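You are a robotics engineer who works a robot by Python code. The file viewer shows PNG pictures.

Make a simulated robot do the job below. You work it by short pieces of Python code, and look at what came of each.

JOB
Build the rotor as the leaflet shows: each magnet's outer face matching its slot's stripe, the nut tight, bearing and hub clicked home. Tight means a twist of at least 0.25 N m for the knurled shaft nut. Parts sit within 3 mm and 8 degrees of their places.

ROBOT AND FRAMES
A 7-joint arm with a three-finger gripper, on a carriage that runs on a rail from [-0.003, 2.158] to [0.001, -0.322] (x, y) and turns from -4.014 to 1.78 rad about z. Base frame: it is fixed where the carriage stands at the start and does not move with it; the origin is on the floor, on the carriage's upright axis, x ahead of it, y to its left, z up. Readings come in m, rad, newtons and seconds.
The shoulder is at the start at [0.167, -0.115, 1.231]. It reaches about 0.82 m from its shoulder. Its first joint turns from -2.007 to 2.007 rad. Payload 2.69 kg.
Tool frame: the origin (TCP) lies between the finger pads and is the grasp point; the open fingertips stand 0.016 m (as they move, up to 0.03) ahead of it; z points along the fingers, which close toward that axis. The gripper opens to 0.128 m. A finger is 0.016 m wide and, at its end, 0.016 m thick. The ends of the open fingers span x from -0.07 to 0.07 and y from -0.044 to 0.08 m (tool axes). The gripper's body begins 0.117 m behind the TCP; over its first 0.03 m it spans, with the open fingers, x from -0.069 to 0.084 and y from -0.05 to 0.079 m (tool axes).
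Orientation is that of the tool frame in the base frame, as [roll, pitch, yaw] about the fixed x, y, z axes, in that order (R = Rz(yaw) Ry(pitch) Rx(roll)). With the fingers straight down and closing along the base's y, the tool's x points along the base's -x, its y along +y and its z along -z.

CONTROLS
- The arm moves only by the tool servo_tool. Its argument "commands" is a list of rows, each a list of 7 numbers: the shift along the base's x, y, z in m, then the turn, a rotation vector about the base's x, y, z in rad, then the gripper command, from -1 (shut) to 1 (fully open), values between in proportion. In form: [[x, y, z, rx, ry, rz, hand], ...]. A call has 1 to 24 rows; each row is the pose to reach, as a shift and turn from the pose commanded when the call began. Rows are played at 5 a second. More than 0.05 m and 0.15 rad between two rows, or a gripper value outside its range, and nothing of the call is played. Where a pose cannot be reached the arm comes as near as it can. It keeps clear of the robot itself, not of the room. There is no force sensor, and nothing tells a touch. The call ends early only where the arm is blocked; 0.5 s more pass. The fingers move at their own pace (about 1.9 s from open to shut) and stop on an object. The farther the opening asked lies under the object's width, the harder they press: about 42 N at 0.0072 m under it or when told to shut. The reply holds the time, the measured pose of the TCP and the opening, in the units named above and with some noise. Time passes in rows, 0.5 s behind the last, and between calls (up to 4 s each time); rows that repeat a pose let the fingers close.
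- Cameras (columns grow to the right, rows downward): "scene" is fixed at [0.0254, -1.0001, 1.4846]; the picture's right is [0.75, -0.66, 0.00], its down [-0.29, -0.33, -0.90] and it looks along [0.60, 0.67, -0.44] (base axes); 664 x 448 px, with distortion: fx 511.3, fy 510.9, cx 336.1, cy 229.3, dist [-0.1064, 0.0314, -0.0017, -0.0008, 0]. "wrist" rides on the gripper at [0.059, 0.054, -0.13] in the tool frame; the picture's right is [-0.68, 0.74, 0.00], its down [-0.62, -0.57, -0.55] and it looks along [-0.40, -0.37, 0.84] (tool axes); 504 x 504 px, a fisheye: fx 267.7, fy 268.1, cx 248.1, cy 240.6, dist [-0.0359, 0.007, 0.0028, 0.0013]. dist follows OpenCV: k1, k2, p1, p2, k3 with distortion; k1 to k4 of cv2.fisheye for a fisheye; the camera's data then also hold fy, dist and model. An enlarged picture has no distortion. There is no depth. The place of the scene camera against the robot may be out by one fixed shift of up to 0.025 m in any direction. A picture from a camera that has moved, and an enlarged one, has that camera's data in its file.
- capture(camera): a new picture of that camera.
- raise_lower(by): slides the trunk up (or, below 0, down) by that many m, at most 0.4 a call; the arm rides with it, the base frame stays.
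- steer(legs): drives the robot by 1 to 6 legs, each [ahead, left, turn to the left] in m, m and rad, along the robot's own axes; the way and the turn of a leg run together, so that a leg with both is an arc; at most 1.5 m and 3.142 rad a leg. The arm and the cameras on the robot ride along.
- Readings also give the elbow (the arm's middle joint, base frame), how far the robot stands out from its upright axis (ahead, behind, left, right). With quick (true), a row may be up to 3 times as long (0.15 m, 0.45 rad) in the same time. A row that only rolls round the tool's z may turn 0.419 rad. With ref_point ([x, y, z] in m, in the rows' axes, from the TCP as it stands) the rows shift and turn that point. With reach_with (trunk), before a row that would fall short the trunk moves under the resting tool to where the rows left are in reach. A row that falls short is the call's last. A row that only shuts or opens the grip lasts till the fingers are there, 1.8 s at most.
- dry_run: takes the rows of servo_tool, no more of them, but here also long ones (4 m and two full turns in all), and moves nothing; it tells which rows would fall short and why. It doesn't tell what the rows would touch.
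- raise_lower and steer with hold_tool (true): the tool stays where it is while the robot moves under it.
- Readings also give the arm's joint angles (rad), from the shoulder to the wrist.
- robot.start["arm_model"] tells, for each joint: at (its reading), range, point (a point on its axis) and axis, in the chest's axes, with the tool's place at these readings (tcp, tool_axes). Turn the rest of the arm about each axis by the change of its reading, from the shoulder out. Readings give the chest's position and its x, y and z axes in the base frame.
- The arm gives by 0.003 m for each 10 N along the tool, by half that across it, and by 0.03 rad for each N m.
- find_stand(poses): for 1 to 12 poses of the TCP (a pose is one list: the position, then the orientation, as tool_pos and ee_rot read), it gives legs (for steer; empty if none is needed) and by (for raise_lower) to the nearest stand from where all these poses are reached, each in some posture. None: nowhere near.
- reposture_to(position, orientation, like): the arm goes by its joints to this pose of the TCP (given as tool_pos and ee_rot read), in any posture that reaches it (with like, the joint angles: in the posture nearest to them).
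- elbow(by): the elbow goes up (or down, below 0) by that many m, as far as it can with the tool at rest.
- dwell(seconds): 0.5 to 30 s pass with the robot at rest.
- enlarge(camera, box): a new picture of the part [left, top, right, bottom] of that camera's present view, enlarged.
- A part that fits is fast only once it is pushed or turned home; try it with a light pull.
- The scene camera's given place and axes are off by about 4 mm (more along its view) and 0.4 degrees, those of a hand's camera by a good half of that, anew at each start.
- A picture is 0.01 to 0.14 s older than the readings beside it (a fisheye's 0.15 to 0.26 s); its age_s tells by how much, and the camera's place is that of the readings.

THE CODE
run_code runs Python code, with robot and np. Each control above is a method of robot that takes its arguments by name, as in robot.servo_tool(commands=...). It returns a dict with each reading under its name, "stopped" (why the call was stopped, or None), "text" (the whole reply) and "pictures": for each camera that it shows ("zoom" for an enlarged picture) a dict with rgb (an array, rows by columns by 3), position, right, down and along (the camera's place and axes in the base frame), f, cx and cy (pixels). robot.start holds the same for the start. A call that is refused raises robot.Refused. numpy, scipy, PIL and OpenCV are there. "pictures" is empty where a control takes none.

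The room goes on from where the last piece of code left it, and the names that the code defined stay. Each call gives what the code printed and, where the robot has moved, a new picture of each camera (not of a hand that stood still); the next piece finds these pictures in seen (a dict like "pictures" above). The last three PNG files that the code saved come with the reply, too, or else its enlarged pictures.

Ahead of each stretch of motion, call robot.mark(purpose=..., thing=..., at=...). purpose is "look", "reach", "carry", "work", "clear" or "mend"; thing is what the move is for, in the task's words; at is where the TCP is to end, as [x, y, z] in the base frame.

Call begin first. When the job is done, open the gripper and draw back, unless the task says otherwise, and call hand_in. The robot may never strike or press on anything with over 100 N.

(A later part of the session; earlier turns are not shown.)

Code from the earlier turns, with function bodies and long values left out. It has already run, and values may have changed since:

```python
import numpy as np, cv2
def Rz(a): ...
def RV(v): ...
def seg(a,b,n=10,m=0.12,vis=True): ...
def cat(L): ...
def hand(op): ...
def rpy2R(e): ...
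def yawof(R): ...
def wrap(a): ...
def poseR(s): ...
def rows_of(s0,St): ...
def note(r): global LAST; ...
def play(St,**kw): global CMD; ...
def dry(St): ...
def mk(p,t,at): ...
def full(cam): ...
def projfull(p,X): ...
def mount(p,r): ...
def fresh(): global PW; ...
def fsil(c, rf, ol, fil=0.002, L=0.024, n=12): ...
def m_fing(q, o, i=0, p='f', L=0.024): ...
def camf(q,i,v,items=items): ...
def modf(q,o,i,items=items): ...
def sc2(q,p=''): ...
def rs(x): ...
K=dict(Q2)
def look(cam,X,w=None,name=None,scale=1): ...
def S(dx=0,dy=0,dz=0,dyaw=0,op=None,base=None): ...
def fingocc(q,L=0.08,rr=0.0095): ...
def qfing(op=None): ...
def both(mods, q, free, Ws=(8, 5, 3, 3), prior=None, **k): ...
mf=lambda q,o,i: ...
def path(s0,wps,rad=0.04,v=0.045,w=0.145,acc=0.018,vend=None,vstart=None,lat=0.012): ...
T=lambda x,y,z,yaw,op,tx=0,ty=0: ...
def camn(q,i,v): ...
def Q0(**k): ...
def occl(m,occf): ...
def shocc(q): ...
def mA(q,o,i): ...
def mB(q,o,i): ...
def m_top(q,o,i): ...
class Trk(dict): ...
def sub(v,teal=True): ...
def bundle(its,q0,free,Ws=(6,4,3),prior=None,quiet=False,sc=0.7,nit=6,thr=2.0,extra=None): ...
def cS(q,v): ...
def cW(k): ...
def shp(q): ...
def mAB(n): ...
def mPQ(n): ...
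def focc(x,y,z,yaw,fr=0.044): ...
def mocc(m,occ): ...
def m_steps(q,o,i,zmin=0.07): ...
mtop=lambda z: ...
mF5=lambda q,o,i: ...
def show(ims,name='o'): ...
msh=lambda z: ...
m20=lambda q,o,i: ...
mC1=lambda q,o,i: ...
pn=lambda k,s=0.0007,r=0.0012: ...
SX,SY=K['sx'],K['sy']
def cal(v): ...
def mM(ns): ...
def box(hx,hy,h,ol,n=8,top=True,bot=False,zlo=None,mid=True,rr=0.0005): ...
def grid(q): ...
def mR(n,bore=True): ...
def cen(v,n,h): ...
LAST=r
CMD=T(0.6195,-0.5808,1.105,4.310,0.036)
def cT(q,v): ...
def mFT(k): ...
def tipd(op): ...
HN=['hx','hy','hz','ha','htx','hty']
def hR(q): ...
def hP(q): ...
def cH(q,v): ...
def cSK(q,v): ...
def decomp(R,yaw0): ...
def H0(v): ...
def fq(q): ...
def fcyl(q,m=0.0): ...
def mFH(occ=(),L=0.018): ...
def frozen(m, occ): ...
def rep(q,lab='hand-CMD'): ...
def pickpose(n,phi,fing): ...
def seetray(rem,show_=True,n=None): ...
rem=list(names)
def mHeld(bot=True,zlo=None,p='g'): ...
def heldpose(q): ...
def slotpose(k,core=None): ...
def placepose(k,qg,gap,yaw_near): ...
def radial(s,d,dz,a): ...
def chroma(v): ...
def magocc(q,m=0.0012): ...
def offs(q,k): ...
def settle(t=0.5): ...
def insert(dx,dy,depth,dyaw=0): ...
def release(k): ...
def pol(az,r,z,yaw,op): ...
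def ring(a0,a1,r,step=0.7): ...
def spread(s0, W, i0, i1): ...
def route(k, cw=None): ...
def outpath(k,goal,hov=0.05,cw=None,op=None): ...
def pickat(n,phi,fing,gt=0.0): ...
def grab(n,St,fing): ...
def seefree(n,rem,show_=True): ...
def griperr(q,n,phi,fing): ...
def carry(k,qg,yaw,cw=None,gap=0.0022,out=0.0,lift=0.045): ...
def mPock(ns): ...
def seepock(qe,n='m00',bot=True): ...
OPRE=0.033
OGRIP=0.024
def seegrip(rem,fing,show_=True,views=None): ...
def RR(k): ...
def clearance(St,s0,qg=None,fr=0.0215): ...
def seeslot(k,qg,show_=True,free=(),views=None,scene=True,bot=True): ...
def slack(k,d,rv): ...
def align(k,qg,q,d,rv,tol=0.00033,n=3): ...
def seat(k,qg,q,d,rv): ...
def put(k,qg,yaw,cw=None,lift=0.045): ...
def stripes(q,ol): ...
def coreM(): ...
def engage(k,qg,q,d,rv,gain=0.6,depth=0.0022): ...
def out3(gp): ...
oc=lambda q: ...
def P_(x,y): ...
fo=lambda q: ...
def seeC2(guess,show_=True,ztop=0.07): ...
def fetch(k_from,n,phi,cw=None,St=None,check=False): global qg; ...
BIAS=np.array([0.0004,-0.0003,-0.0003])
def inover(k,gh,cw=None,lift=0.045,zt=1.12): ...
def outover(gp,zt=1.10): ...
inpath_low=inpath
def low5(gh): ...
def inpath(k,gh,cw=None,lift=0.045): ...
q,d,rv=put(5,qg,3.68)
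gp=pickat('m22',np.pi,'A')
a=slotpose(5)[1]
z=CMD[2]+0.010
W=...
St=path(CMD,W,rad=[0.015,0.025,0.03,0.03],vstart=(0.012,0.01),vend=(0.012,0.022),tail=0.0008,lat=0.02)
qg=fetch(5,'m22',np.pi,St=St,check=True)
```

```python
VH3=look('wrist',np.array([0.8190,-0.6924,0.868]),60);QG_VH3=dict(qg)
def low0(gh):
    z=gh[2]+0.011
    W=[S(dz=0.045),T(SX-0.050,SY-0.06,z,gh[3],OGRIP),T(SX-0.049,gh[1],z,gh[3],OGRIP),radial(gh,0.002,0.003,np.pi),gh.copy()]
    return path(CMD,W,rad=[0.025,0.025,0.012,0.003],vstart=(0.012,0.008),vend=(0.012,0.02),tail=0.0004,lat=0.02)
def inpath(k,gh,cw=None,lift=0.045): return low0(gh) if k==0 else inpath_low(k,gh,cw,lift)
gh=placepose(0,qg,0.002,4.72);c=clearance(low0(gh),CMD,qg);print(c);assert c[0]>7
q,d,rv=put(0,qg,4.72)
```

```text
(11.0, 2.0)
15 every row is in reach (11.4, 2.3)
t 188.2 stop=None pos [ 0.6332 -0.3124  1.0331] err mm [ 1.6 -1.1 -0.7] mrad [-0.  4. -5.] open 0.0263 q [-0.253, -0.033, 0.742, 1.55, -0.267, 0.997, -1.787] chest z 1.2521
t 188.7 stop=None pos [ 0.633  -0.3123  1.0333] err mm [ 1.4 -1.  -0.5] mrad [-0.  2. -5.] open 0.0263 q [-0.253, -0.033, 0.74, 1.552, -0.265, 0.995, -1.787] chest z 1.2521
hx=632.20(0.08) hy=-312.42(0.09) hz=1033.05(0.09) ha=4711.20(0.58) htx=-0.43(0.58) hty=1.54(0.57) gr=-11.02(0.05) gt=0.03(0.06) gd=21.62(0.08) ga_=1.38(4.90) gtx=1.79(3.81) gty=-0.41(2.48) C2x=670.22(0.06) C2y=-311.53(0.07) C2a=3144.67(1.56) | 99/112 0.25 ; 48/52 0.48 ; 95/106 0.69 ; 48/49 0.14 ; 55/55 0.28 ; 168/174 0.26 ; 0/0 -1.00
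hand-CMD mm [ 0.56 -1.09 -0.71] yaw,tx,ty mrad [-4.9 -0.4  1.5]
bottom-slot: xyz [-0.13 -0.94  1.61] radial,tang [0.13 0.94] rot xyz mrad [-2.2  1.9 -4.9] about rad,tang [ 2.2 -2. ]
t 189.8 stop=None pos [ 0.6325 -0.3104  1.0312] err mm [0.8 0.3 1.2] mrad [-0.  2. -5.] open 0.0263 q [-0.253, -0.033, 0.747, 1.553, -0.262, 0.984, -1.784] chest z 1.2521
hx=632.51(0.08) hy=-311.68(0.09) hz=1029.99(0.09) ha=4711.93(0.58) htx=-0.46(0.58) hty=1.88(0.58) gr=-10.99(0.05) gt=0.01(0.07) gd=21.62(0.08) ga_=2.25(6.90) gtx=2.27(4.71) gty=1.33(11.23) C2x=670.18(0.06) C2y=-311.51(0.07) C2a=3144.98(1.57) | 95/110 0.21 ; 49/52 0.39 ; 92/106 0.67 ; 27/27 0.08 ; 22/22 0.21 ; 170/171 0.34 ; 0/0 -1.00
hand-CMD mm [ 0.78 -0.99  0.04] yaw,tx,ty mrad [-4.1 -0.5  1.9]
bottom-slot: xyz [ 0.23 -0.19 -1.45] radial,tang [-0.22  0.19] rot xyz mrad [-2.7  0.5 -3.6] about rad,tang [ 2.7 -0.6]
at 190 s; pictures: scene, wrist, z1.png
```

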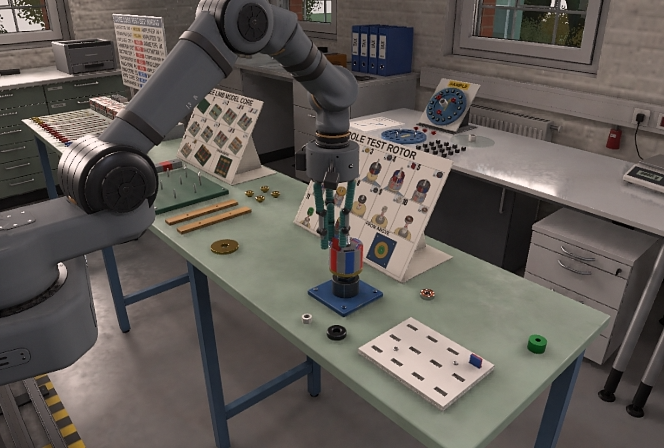

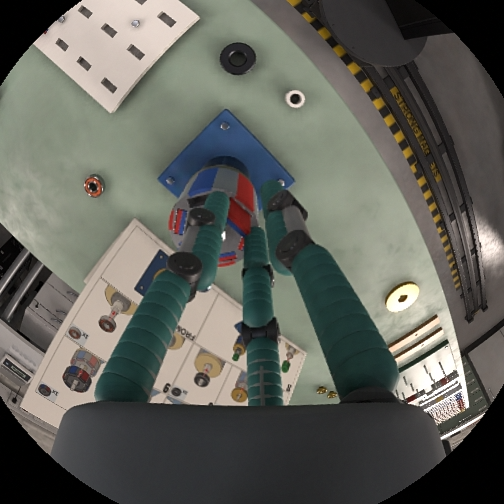

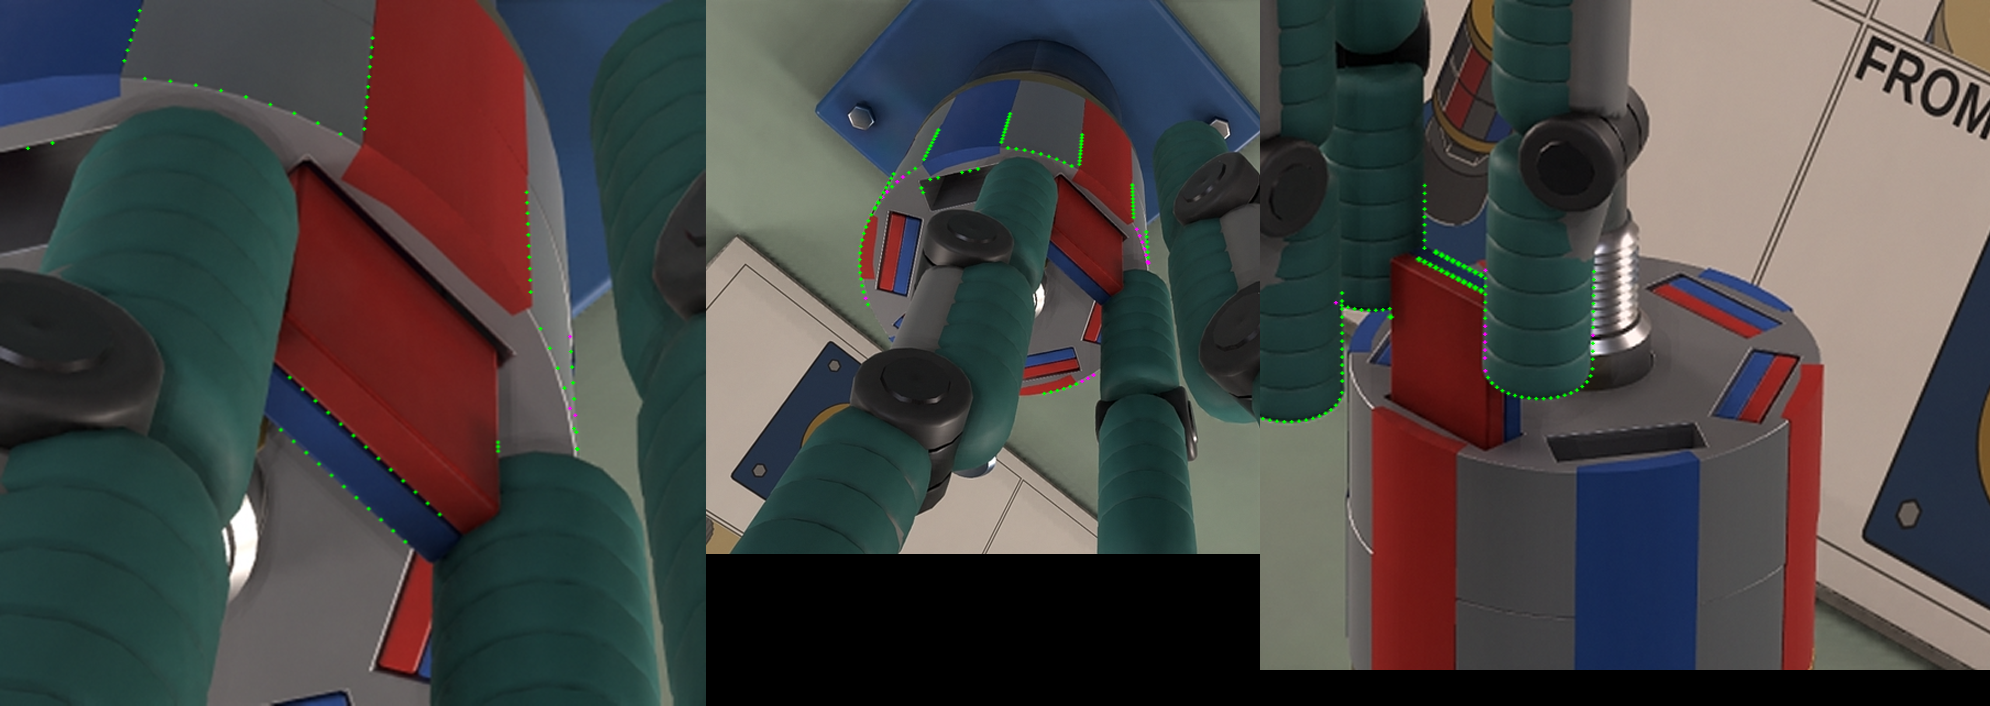

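```python
VN2=look('wrist',np.array([0.555,-0.366,0.865]),120);Q_VN2=dict(q)
seat(0,qg,q,d,rv)
import json
am=robot.start['arm_model'];print(am)
print({k:v for k,v in LAST.items() if k not in('pictures','text')})
```

```text
t 190.7 stop=None pos [ 0.632  -0.3096  1.0216] err mm [0.4 1.  1.7] mrad [-0.  4. -5.] open 0.0263 q [-0.255, -0.033, 0.77, 1.557, -0.255, 0.955, -1.773] chest z 1.2521
hx=632.31(0.10) hy=-311.58(0.10) hz=1020.10(0.10) ha=4711.50(0.58) htx=-0.93(0.59) hty=3.65(0.58) gr=-10.99(0.05) gt=0.01(0.07) gd=21.65(0.09) ga_=1.79(6.50) gtx=3.05(4.73) gty=5.94(11.38) C2x=670.13(0.06) C2y=-311.51(0.07) C2a=3145.76(1.79) | 76/90 0.39 ; 32/34 0.41 ; 91/106 0.80 ; 28/28 0.10 ; 22/22 0.08 ; 147/153 0.40 ; 0/0 -1.00
hand-CMD mm [ 0.7  -0.98  0.2 ] yaw,tx,ty mrad [-4.6 -0.9  3.6]
bottom-slot: xyz [  0.1   -0.12 -11.38] radial,tang [-0.1   0.12] rot xyz mrad [-4.  -2.3 -5.3] about rad,tang [4.  2.3]
t 191.3 stop=None pos [ 0.6322 -0.3095  1.0216] err mm [0.6 1.1 1.7] mrad [-0.  4. -5.] open 0.0322 q [-0.255, -0.033, 0.77, 1.557, -0.255, 0.955, -1.773] chest z 1.2521
{'at': [0.8203, 0.25813, 0.11554, 1.64096, -0.49969, 1.65824, -1.57813], 'range': [[-1.95477, 1.95477], [-2.35619, 2.35619], [-0.31416, 2.70526], [0.03491, 2.56563], [-2.86234, 2.86234], [-2.86234, 2.86234], [-3.00197, 3.00197]], 'point': [[0.06, 0.0, -0.1], [0.1671, -0.1148, -0.02], [0.1671, -0.1148, 0.0], [0.1992, -0.1747, 0.2812], [0.2369, -0.245, 0.302], [0.3105, -0.3823, 0.2727], [0.3105, -0.3823, 0.2027]], 'axis': [[0.0, 0.0, -1.0], [0.0, 0.0, -1.0], [0.8813, 0.4726, 0.0], [0.8813, 0.4726, 0.0], [0.4645, -0.8661, -0.1847], [0.8659, -0.0065, -0.5001], [0.0, -0.0001, -1.0]], 'slides': [False, False, False, False, False, False, False], 'tcp': [0.3106, -0.3823, -0.0073], 'tool_axes': [[-1.0, 0.0, 0.0], [0.0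, 1.0, -0.0001], [0.0, -0.0001, -1.0]]}
{'stopped': None, 'time': 191.3, 'tool_pos': [0.6322, -0.3095, 1.0216], 'ee_rot': [3.138, 0.0, -1.572], 'opening': 0.0322, 'joint angles': [-0.255, -0.033, 0.77, 1.557, -0.255, 0.955, -1.773], 'elbow': [0.4392, -0.3188, 1.4329], "joints allow a turn about the tool's z of": [5.061, -1.222], 'trunk travel left (down, up)': [-0.869, 0.121], 'robot x, y, heading': [0.0012, -0.3202, -0.237], 'stands out': [0.674, 0.759, 2.638, 0.236], 'chest position': [0.0005, -0.3182, 1.2521], 'chest axes': [[0.9715, -0.2372, 0.0], [0.2372, 0.9715, 0.0], [0.0, 0.0, 1.0]]}
at 191 s; pictures: scene, wrist, z2.png
```

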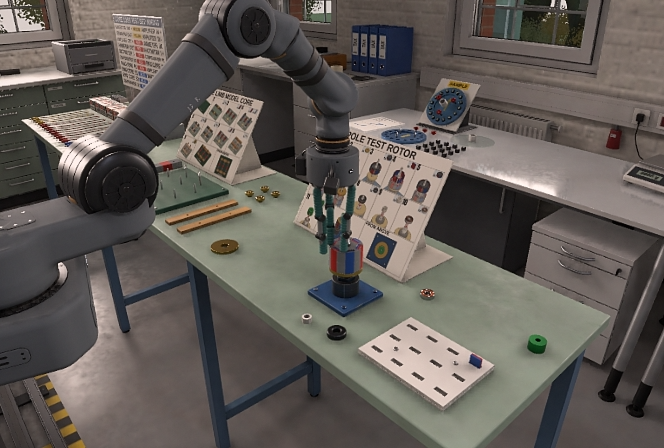

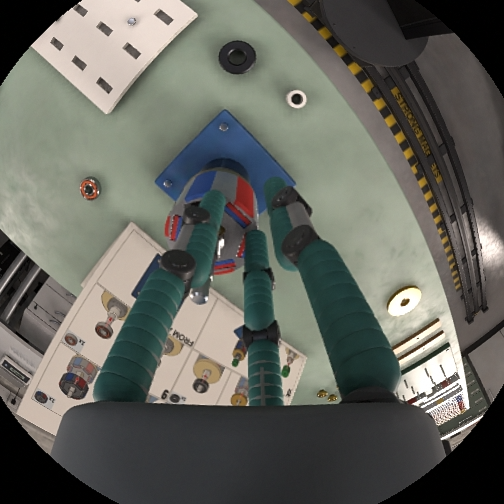

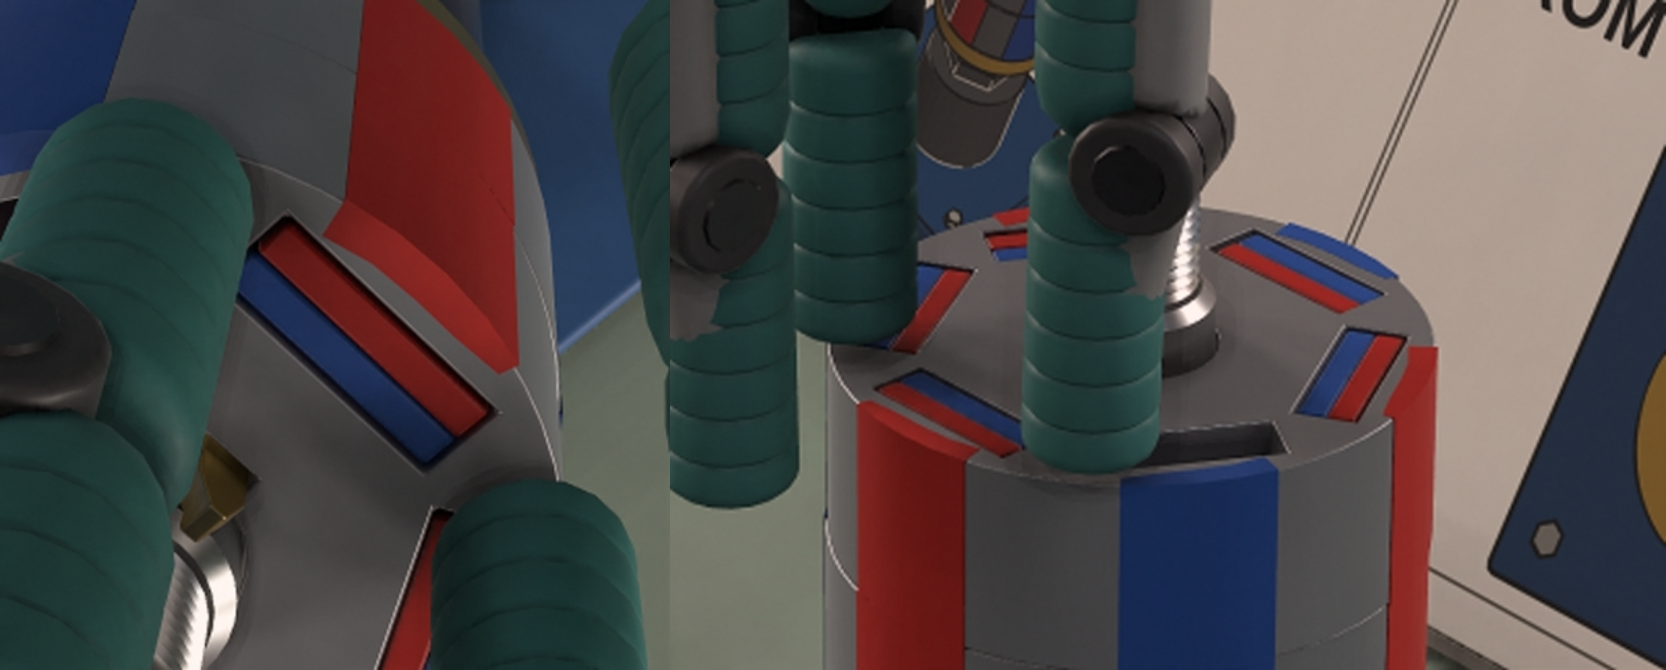

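```python
def leanpick(n,phi,th):
    # lean about the pinch line, which goes through the middle of the gripped part of the magnet
    g=pickat(n,phi,'A');g[3]+=0.002;piv=np.array([K[n+'x'],K[n+'y'],0.882])-BIAS
    g[:3]=piv+RV([0,-th,0])@(g[:3]-piv);g[5]=-th;return g
def out0(gp):
    z=CMD[2]+0.009
    W=[T(SX-0.050,SY-0.003,z,CMD[3],OPRE),T(SX-0.050,SY-0.065,z,CMD[3],OPRE),S(dz=0.05,base=gp),gp]
    return path(CMD,W,rad=[0.012,0.025,0.03],vstart=(0.012,0.01),vend=(0.012,0.022),tail=0.0008,lat=0.02)
for th in(0,0.03,0.06,0.09):
    gp=leanpick('m23',np.pi,th);St=out0(gp);print(th,gp.round(4),poseR(gp)[:,2].round(3) if not isinstance(poseR(gp),tuple) else poseR(gp),len(St),dry(St)[:600])
```

```text
0 [ 0.6689 -0.6454  0.9089  4.7164  0.      0.      0.033 ] [ 0.  0. -1.] 15 would fall short: row 11, 12, 13, 14, 15 (row 11: the arm is stretched; short by 0.009 m and 0.0 rad; no clear posture reaches the last pose from here; it does with the tool turned by [0.0, -0.262, 0.0] rad about the base axes; with reach_with the robot looks for a place from which the rows are in reach)
0.03 [ 0.6681 -0.6454  0.9086  4.7164  0.     -0.03    0.033 ] [ 0.03  0.   -1.  ] 15 every row is in reach
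0.06 [ 0.6673 -0.6454  0.9082  4.7164  0.     -0.06    0.033 ] [ 0.06   0.    -0.998] 15 every row is in reach
0.09 [ 0.6666 -0.6454  0.9078  4.7164  0.     -0.09    0.033 ] [ 0.09   0.    -0.996] 15 every row is in reach
at 191 s; pictures: scene, wrist
```

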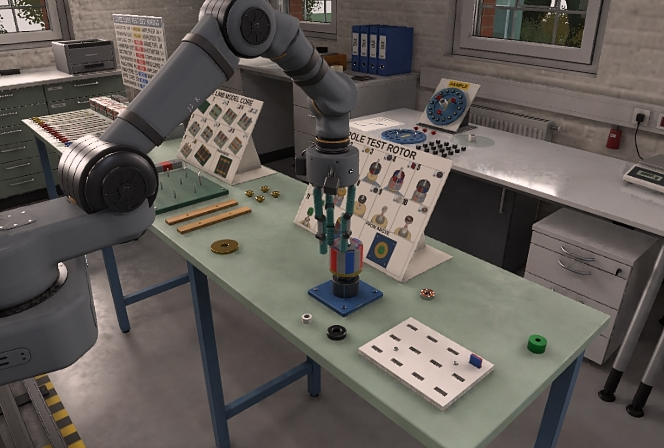

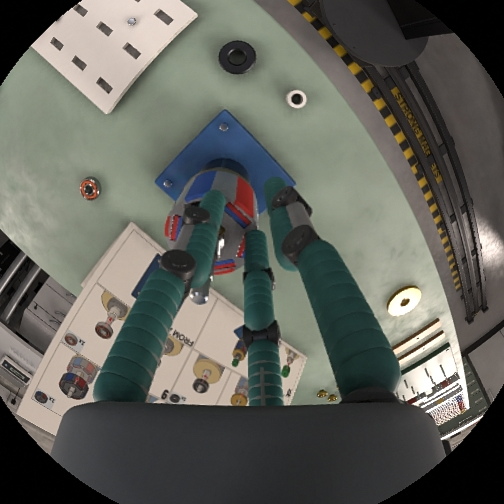

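```python
gp=leanpick('m23',np.pi,0.07);gp[1]-=0.0005;St=out0(gp);print(clearance(St,CMD),dry(St));assert clearance(St,CMD)[0]>7
mk('reach','magnet',gp);play(St);settle()
q,e=seefree('m23',rem);d,dy=griperr(q,'m23',np.pi,'A')
```

```text
(13.2, 4.5) every row is in reach
t 194.6 stop=None pos [ 0.6686 -0.6454  0.9089] err mm [1.5 0.5 0.8] mrad [ 4. -2. -0.] open 0.0322 q [0.23, 0.024, 1.4, 0.661, -0.286, 1.197, -2.419] chest z 1.2521
t 195.1 stop=None pos [ 0.6682 -0.6457  0.9087] err mm [1.1 0.2 0.6] mrad [ 4. -2. -1.] open 0.0322 q [0.23, 0.024, 1.4, 0.665, -0.284, 1.194, -2.419] chest z 1.2521
Traceback (most recent call last):
  File "code118", line 4, in <module>
    q,e=seefree('m23',rem);d,dy=griperr(q,'m23',np.pi,'A')
        ~~~~~~~^^^^^^^^^^^
  File "code60", line 7, in seefree
    q=bundle(I[:2],q,HN[:3],(8,5),prior=pr_,quiet=True);pf={**pr_,'fr':(q['fr'],0.0003),'td':(q['td'],0.0003)}
  File "code44", line 38, in f
    P,Tt,vis=m(q,o,i)
             ~^^^^^^^
  File "code38", line 19, in <lambda>
    def mM(ns): return lambda q,o,i:cat([m_mag(dict(q,**{n+'z':q['mz']}),o,i,n) for n in ns])
                                    ~~~^^^^^^^^^^^^^^^^^^^^^^^^^^^^^^^^^^^^^^^^^^^^^^^^^^^^^^
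ValueError: need at least one array to concatenate
at 195 s; pictures: scene, wrist, 726_zoom.png, 727_zoom.png, 728_zoom.png
```

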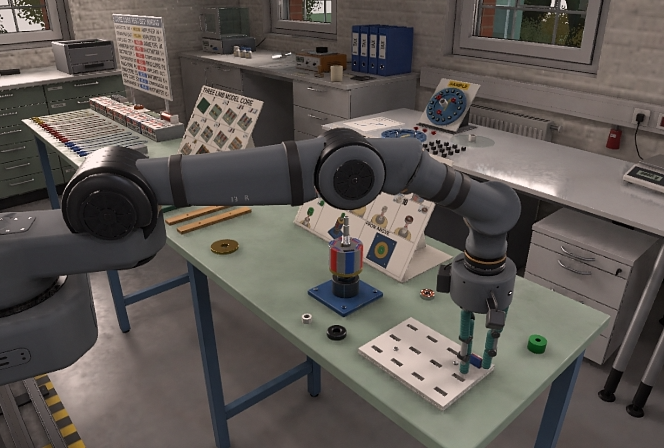

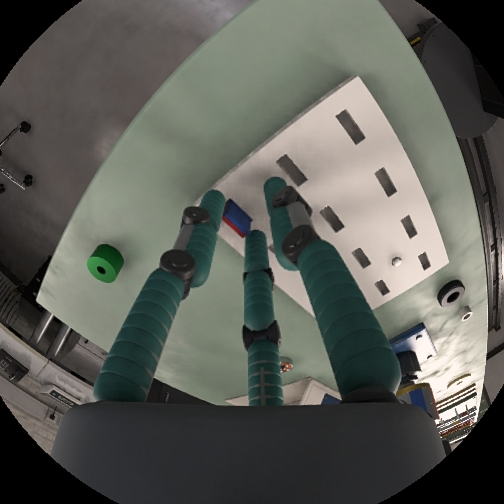

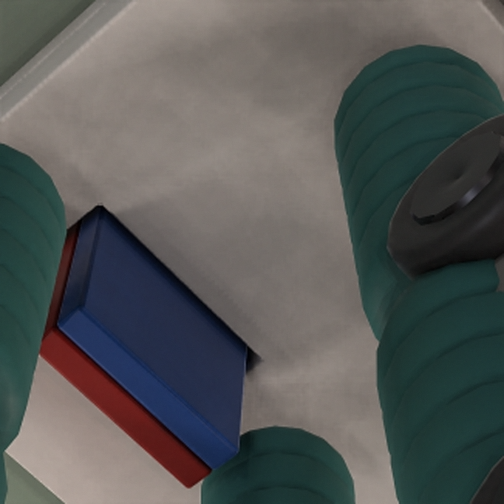

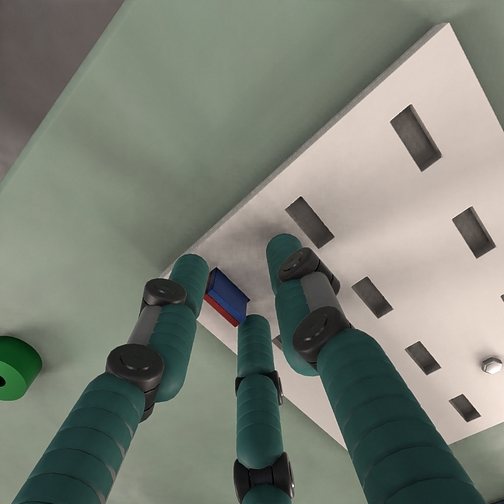

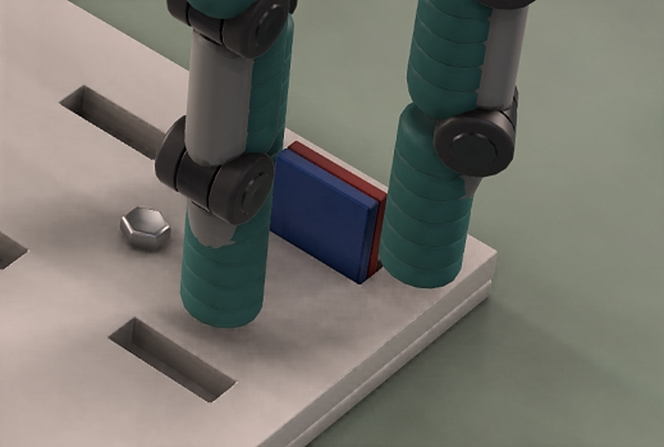

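```python
mM_=mM
def pockM(q,o,i):
    L=[]
    for a_,b_ in((0,3),(1,3),(0,2),(1,2),(0,1),(1,1),(2,2)):
        c=np.array([q['gx']+0.0499*a_,q['gy']-0.0499*b_,q['pz']]);A,B=q['pa'],q['pb']
        C=[c+[sx*A,sy*B,0] for sx,sy in((1,1),(-1,1),(-1,-1),(1,-1))]
        L+=[seg(C[j],C[(j+1)%4],6 if j%2 else 3) for j in range(4)]
    return cat(L)
mM=lambda ns:mM_(ns) if len(ns) else pockM
q,e=seefree('m23',rem);d,dy=griperr(q,'m23',np.pi,'A')
```

```text
hx=667.01(0.08) hy=-645.75(0.06) hz=908.07(0.12) ha=4716.79(0.54) htx=3.71(0.59) hty=-71.04(0.59) td=31.39(0.07) fr=24.26(0.03) m23x=680.15(0.06) m23y=-645.67(0.08) m23a=1.31(5.50) m23tx=0.52(4.50) m23ty=0.48(4.76) | 88/88 0.10 ; 92/96 0.33 ; 50/66 0.84 ; 31/31 0.13 ; 27/27 0.12
hand-CMD mm [-0.07  0.13 -0.01] yaw,tx,ty mrad [ 0.4  3.7 -1. ]
to go mm [ 0.51 -0.03] yaw mrad -1.0
at 195 s; pictures: z1.png
```

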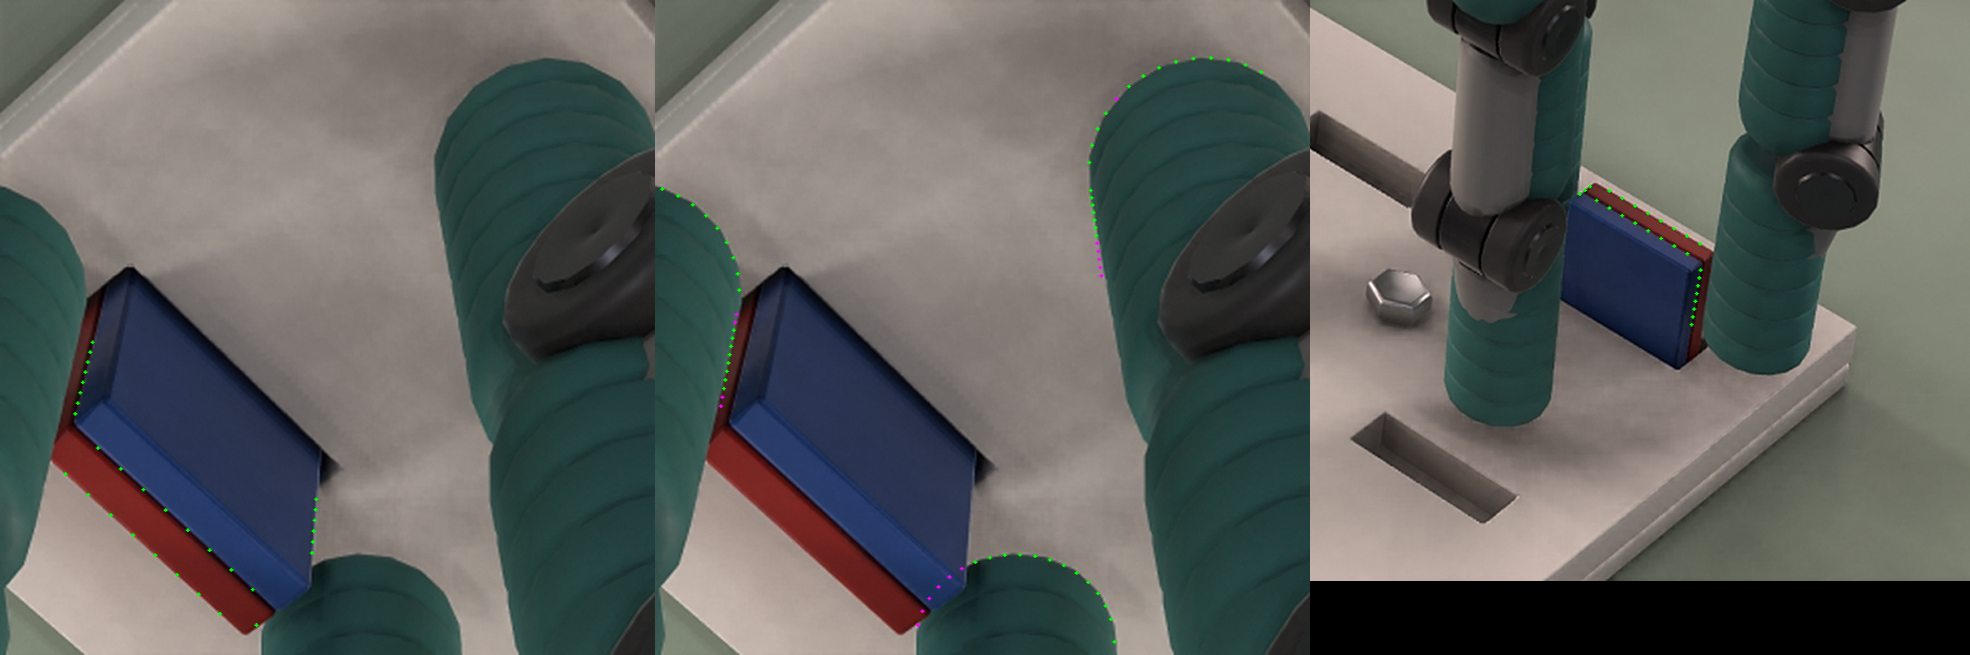

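```python
play([S(op=OGRIP)]);fresh();rem.remove('m23')
qg,e,vs=seegrip(rem,'A');qg['gt']=0
VH4=look('wrist',np.array([0.8190,-0.6924,0.868]),60);QG_VH4=dict(qg)
```

```text
t 195.7 stop=None pos [ 0.6682 -0.6458  0.9087] err mm [1.1 0.1 0.6] mrad [ 4. -2. -1.] open 0.0266 q [0.23, 0.024, 1.4, 0.665, -0.284, 1.194, -2.419] chest z 1.2521
hx=667.02(0.08) hy=-645.75(0.07) hz=908.09(0.11) ha=4716.74(0.55) htx=3.79(0.59) hty=-70.96(0.59) td=31.02(0.08) fr=21.65(0.03) gr=-11.60(0.09) gt=0.04(0.28) gd=21.65(0.16) ga_=-4.46(12.13) gtx=3.66(13.24) gty=-76.60(13.34) | 90/90 0.12 ; 88/91 0.47 ; 65/76 0.65 ; 33/33 0.17 ; 26/26 0.13
hand-CMD mm [-0.06  0.12  0.01] yaw,tx,ty mrad [ 0.3  3.8 -1. ]
at 196 s; pictures: scene, wrist, z1.png
```

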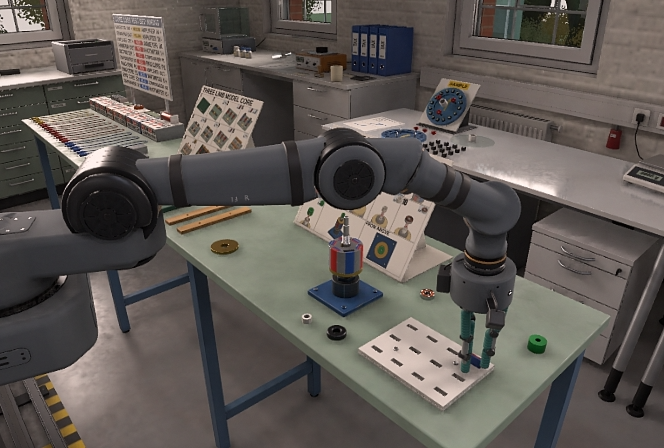

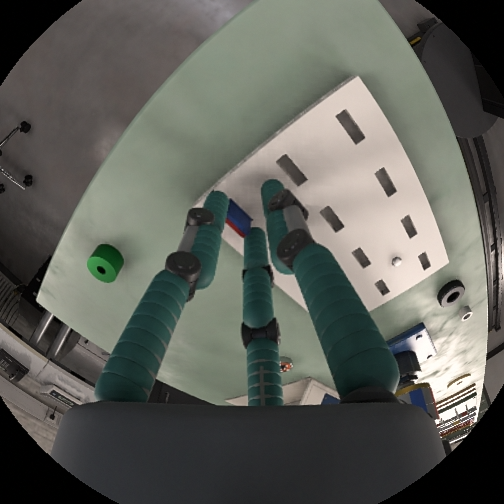

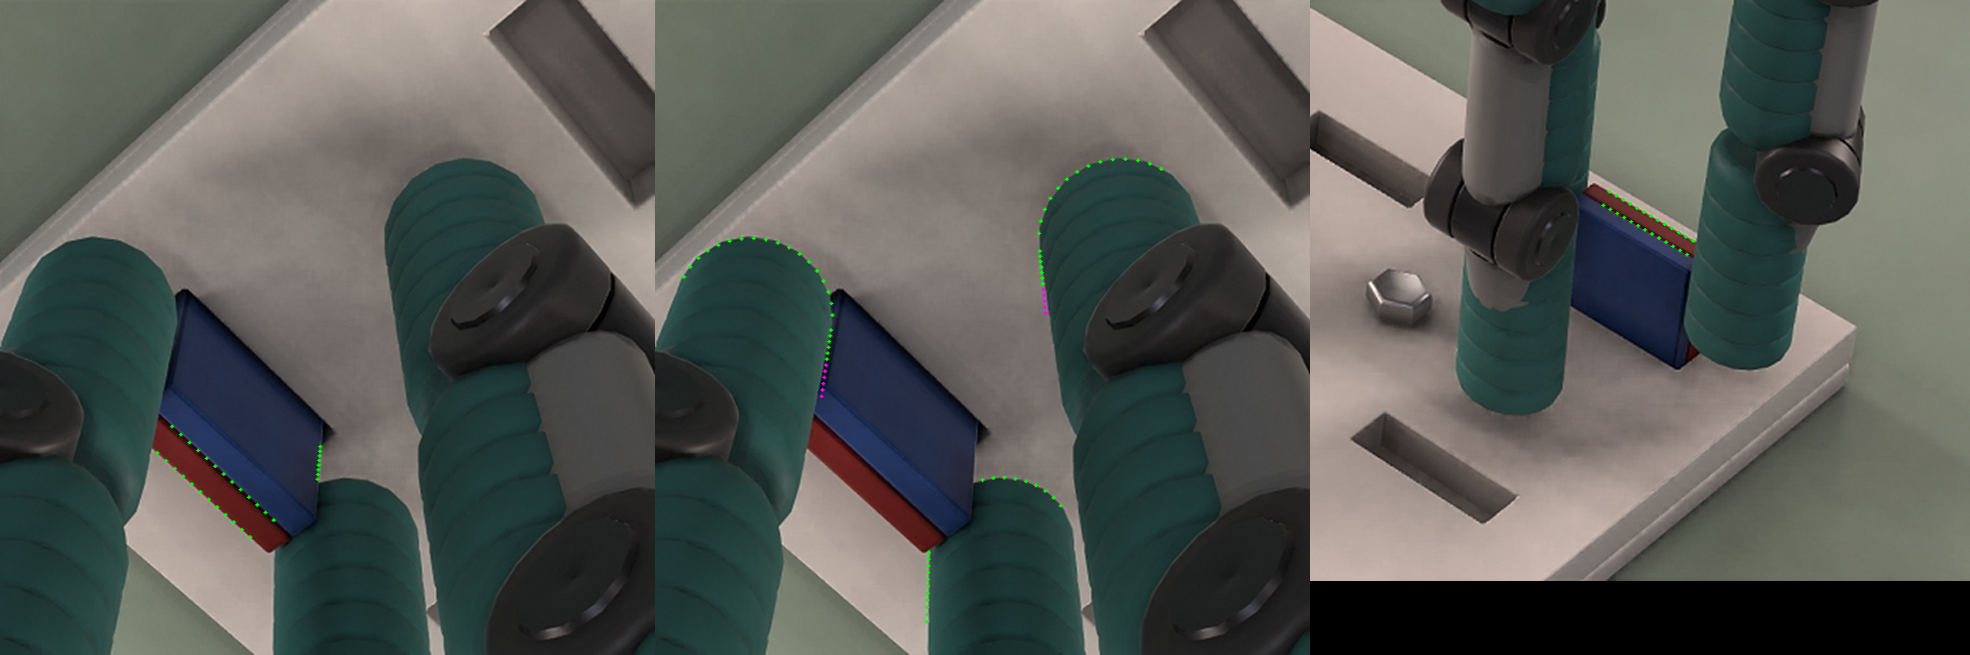

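```python
qg['gty']=-0.072;qg['gtx']=0.0
def placepose(k,qg,gap,yaw_near):
    X,a=slotpose(k);yaw=a-qg['gphi']-qg['ga_'];yaw=yaw_near+wrap(yaw-yaw_near)
    tl=-Rz(yaw+qg['gphi'])@[0,qg['gty'] if abs(qg['gty'])>0.03 else 0,0]
    off=RV(tl)@Rz(yaw+qg['gphi'])@[qg['gr'],qg['gt'],-qg['gd']]
    return T(X[0]-off[0],X[1]-off[1],X[2]+gap+K['mh']-off[2],yaw,OGRIP,tl[0],tl[1])
gh=placepose(1,qg,0.002,5.76);qq=dict(qg,**dict(zip(HN,gh[:6])));offs(qq,1);print(gh)
def low1(gh):
    a=slotpose(1)[1];z=gh[2]
    p1=radial(gh,0.03,0.016,a)
    W=[S(dz=0.045),p1,radial(gh,0.004,0.004,a),gh.copy()]
    return path(CMD,W,rad=[0.025,0.025,0.003],vstart=(0.012,0.008),vend=(0.012,0.025),tail=0.0004,lat=0.02)
def inpath(k,gh,cw=None,lift=0.045): return low1(gh)
St=low1(gh);print(np.round(St,3),clearance(St,CMD,qg),dry(St))
```

```text
bottom-slot: xyz [0. 0. 2.] radial,tang [0. 0.] rot xyz mrad [ 0. -0.  0.] about rad,tang [0. 0.]
[ 0.6503 -0.3463  1.0326  5.7702  0.0627 -0.0355  0.024 ]
[[ 0.667 -0.646  0.916  4.716  0.    -0.07   0.024]
 [ 0.667 -0.645  0.935  4.718  0.    -0.07   0.024]
 [ 0.666 -0.634  0.955  4.762  0.003 -0.069  0.024]
 [ 0.663 -0.608  0.966  4.863  0.009 -0.065  0.024]
 [ 0.659 -0.573  0.979  4.998  0.017 -0.061  0.024]
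 [ 0.655 -0.537  0.991  5.134  0.025 -0.056  0.024]
 [ 0.65  -0.502  1.003  5.271  0.033 -0.052  0.024]
 [ 0.646 -0.467  1.016  5.407  0.041 -0.047  0.024]
 [ 0.642 -0.431  1.028  5.543  0.049 -0.043  0.024]
 [ 0.638 -0.397  1.04   5.675  0.057 -0.039  0.024]
 [ 0.638 -0.372  1.045  5.756  0.062 -0.036  0.024]
 [ 0.642 -0.36   1.042  5.77   0.063 -0.035  0.024]
 [ 0.647 -0.352  1.037  5.77   0.063 -0.035  0.024]
 [ 0.649 -0.348  1.034  5.77   0.063 -0.035  0.024]
 [ 0.65  -0.347  1.033  5.77   0.063 -0.035  0.024]
 [ 0.65  -0.346  1.033  5.77   0.063 -0.035  0.024]] (11.2, 2.0) every row is in reach
at 196 s; pictures: scene, wrist
```

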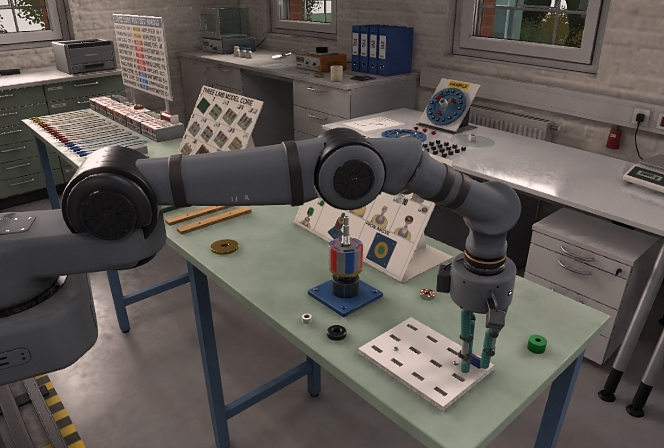

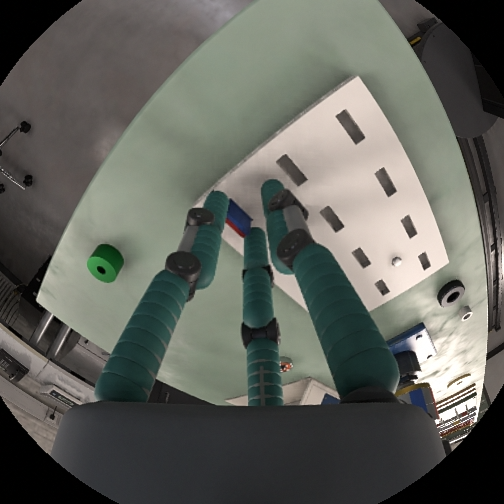

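```python
BIAS=np.array([0.0005,-0.0005,-0.0004]);q,d,rv=put(1,qg,5.76)
```

```text
16 every row is in reach (11.1, 2.4)
t 199.2 stop=None pos [ 0.6514 -0.3457  1.0335] err mm [1.6 0.1 0.5] mrad [ 1. -2. -3.] open 0.0266 q [-0.019, -0.23, 0.775, 1.48, -0.182, 0.991, -2.936] chest z 1.2515
t 199.7 stop=None pos [ 0.6514 -0.3459  1.0336] err mm [ 1.6 -0.1  0.6] mrad [-0. -3. -3.] open 0.0266 q [-0.019, -0.23, 0.775, 1.48, -0.182, 0.991, -2.936] chest z 1.2515
hx=651.25(0.08) hy=-346.24(0.09) hz=1032.76(0.09) ha=5768.34(0.57) htx=62.26(0.58) hty=-38.35(0.58) gr=-11.39(0.05) gt=-0.01(0.06) gd=21.62(0.08) ga_=-3.89(5.49) gtx=-0.78(3.59) gty=-69.10(2.60) C2x=670.18(0.07) C2y=-311.42(0.07) C2a=3147.03(1.72) | 90/111 0.35 ; 50/55 0.38 ; 104/111 0.51 ; 47/51 0.17 ; 30/30 0.49 ; 124/125 0.45 ; 0/0 -1.00
hand-CMD mm [ 1.41 -0.42 -0.2 ] yaw,tx,ty mrad [-1.8 -0.4 -2.9]
bottom-slot: xyz [ 0.94 -0.11  2.23] radial,tang [-0.37  0.88] rot xyz mrad [ 2.6 -3.5 -2.7] about rad,tang [1.8 4. ]
t 200.7 stop=None pos [ 0.6493 -0.3455  1.0285] err mm [ 0.1  0.3 -0. ] mrad [-0. -3. -3.] open 0.0266 q [-0.017, -0.232, 0.78, 1.491, -0.175, 0.974, -2.93] chest z 1.2515
hx=649.88(0.08) hy=-346.56(0.10) hz=1028.80(0.09) ha=5768.14(0.57) htx=62.09(0.59) hty=-39.07(0.58) gr=-11.38(0.05) gt=-0.00(0.07) gd=21.59(0.09) ga_=-2.55(7.27) gtx=-1.33(4.71) gty=-67.18(11.63) C2x=670.20(0.08) C2y=-311.49(0.07) C2a=3144.58(1.65) | 91/103 0.36 ; 45/47 0.35 ; 106/111 0.46 ; 27/28 0.08 ; 8/8 0.73 ; 116/117 0.41 ; 0/0 -1.00
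hand-CMD mm [ 0.68 -0.8   0.27] yaw,tx,ty mrad [-2.  -0.6 -3.6]
bottom-slot: xyz [-0.34 -0.38 -1.69] radial,tang [ 0.5  -0.11] rot xyz mrad [ 4.3 -4.7  0.9] about rad,tang [1.9 6.1]
at 201 s; pictures: scene, wrist, z1.png
```

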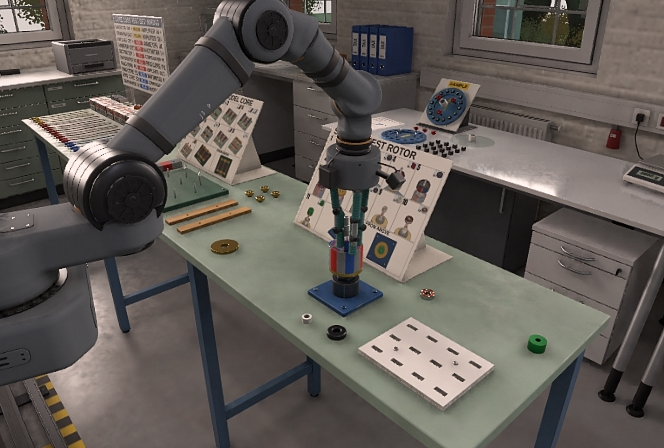

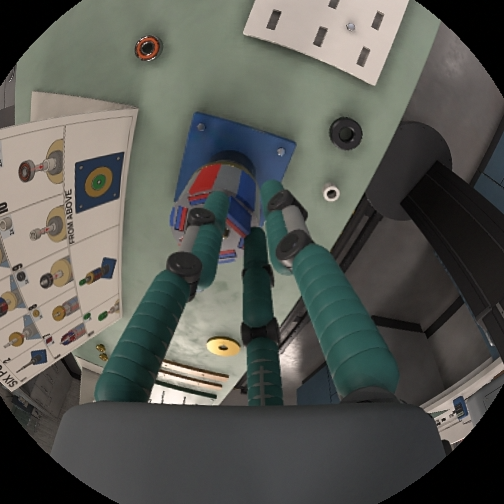

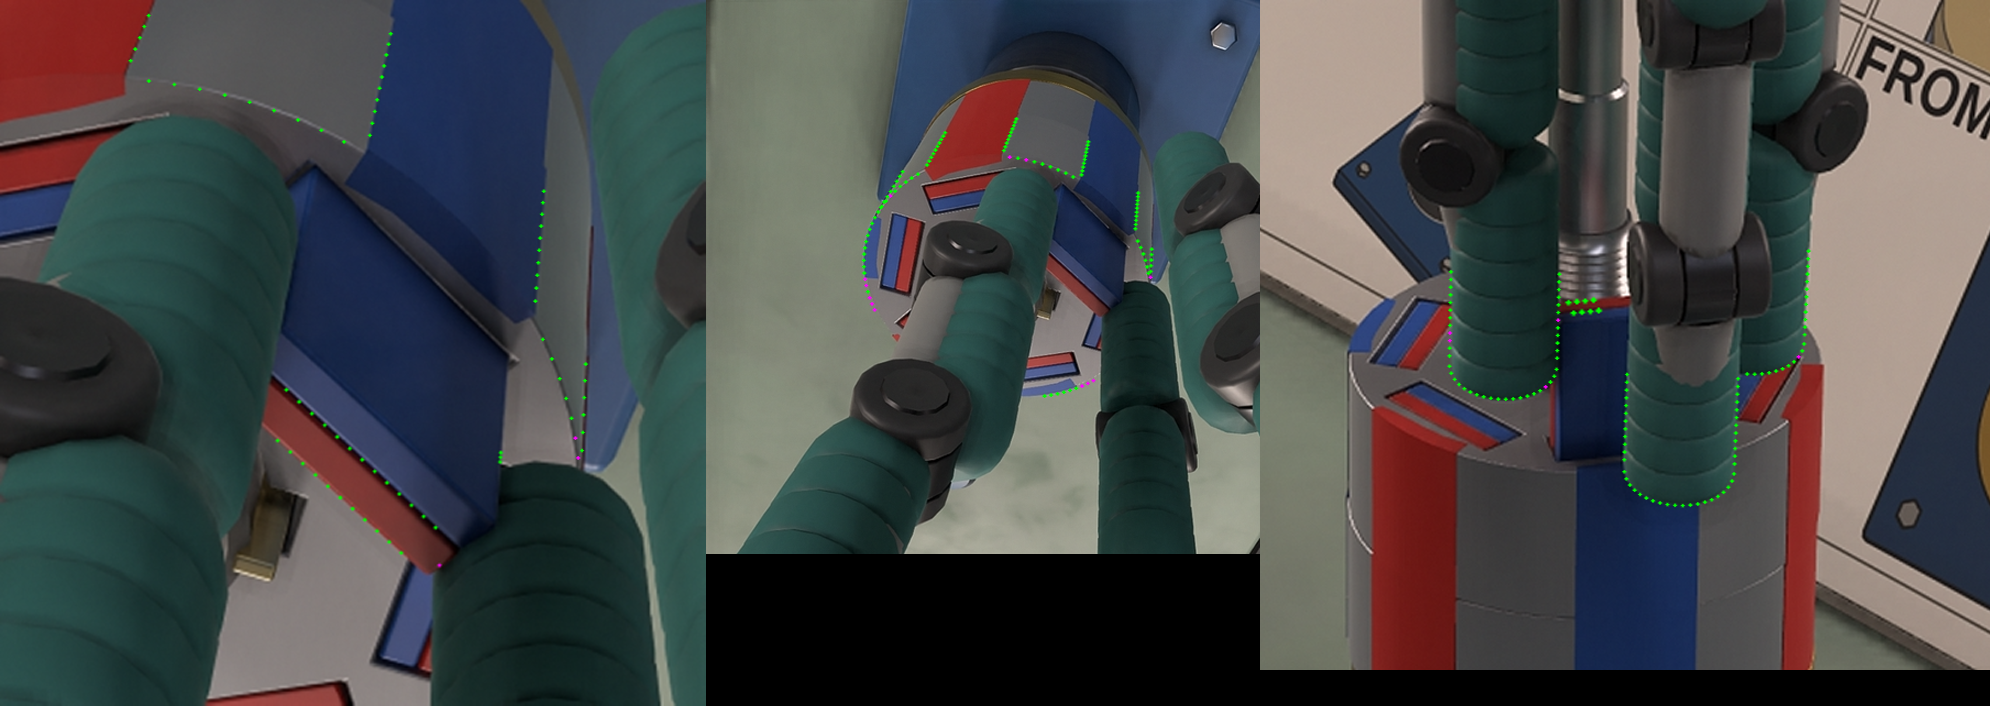

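```python
seat(1,qg,q,d,rv)
```

```text
t 201.8 stop=None pos [ 0.6504 -0.346   1.018 ] err mm [ 1.  -0.4 -0.7] mrad [-0. -3. -3.] open 0.0266 q [-0.016, -0.234, 0.803, 1.497, -0.162, 0.939, -2.923] chest z 1.2515
hx=650.46(0.09) hy=-346.18(0.11) hz=1017.72(0.10) ha=5768.44(0.57) htx=62.69(0.59) hty=-39.56(0.59) gr=-11.36(0.05) gt=-0.00(0.07) gd=21.58(0.09) ga_=-2.21(7.28) gtx=-1.22(4.69) gty=-65.50(11.55) C2x=670.10(0.09) C2y=-311.52(0.09) C2a=3147.40(1.92) | 73/84 0.26 ; 26/30 0.19 ; 106/111 0.46 ; 28/28 0.09 ; 8/8 0.13 ; 94/96 0.50 ; 0/0 -1.00
hand-CMD mm [ 1.09 -0.61 -1.  ] yaw,tx,ty mrad [-1.7  0.  -4.1]
bottom-slot: xyz [  0.3    0.12 -12.76] radial,tang [-0.26  0.2 ] rot xyz mrad [ 6.4 -6.1 -1.3] about rad,tang [2.2 8.6]
t 202.4 stop=None pos [ 0.6505 -0.346   1.0179] err mm [ 1.1 -0.4 -0.8] mrad [-0. -3. -3.] open 0.033 q [-0.016, -0.234, 0.803, 1.496, -0.162, 0.939, -2.923] chest z 1.2515
at 202 s; pictures: scene, wrist, z2.png
```

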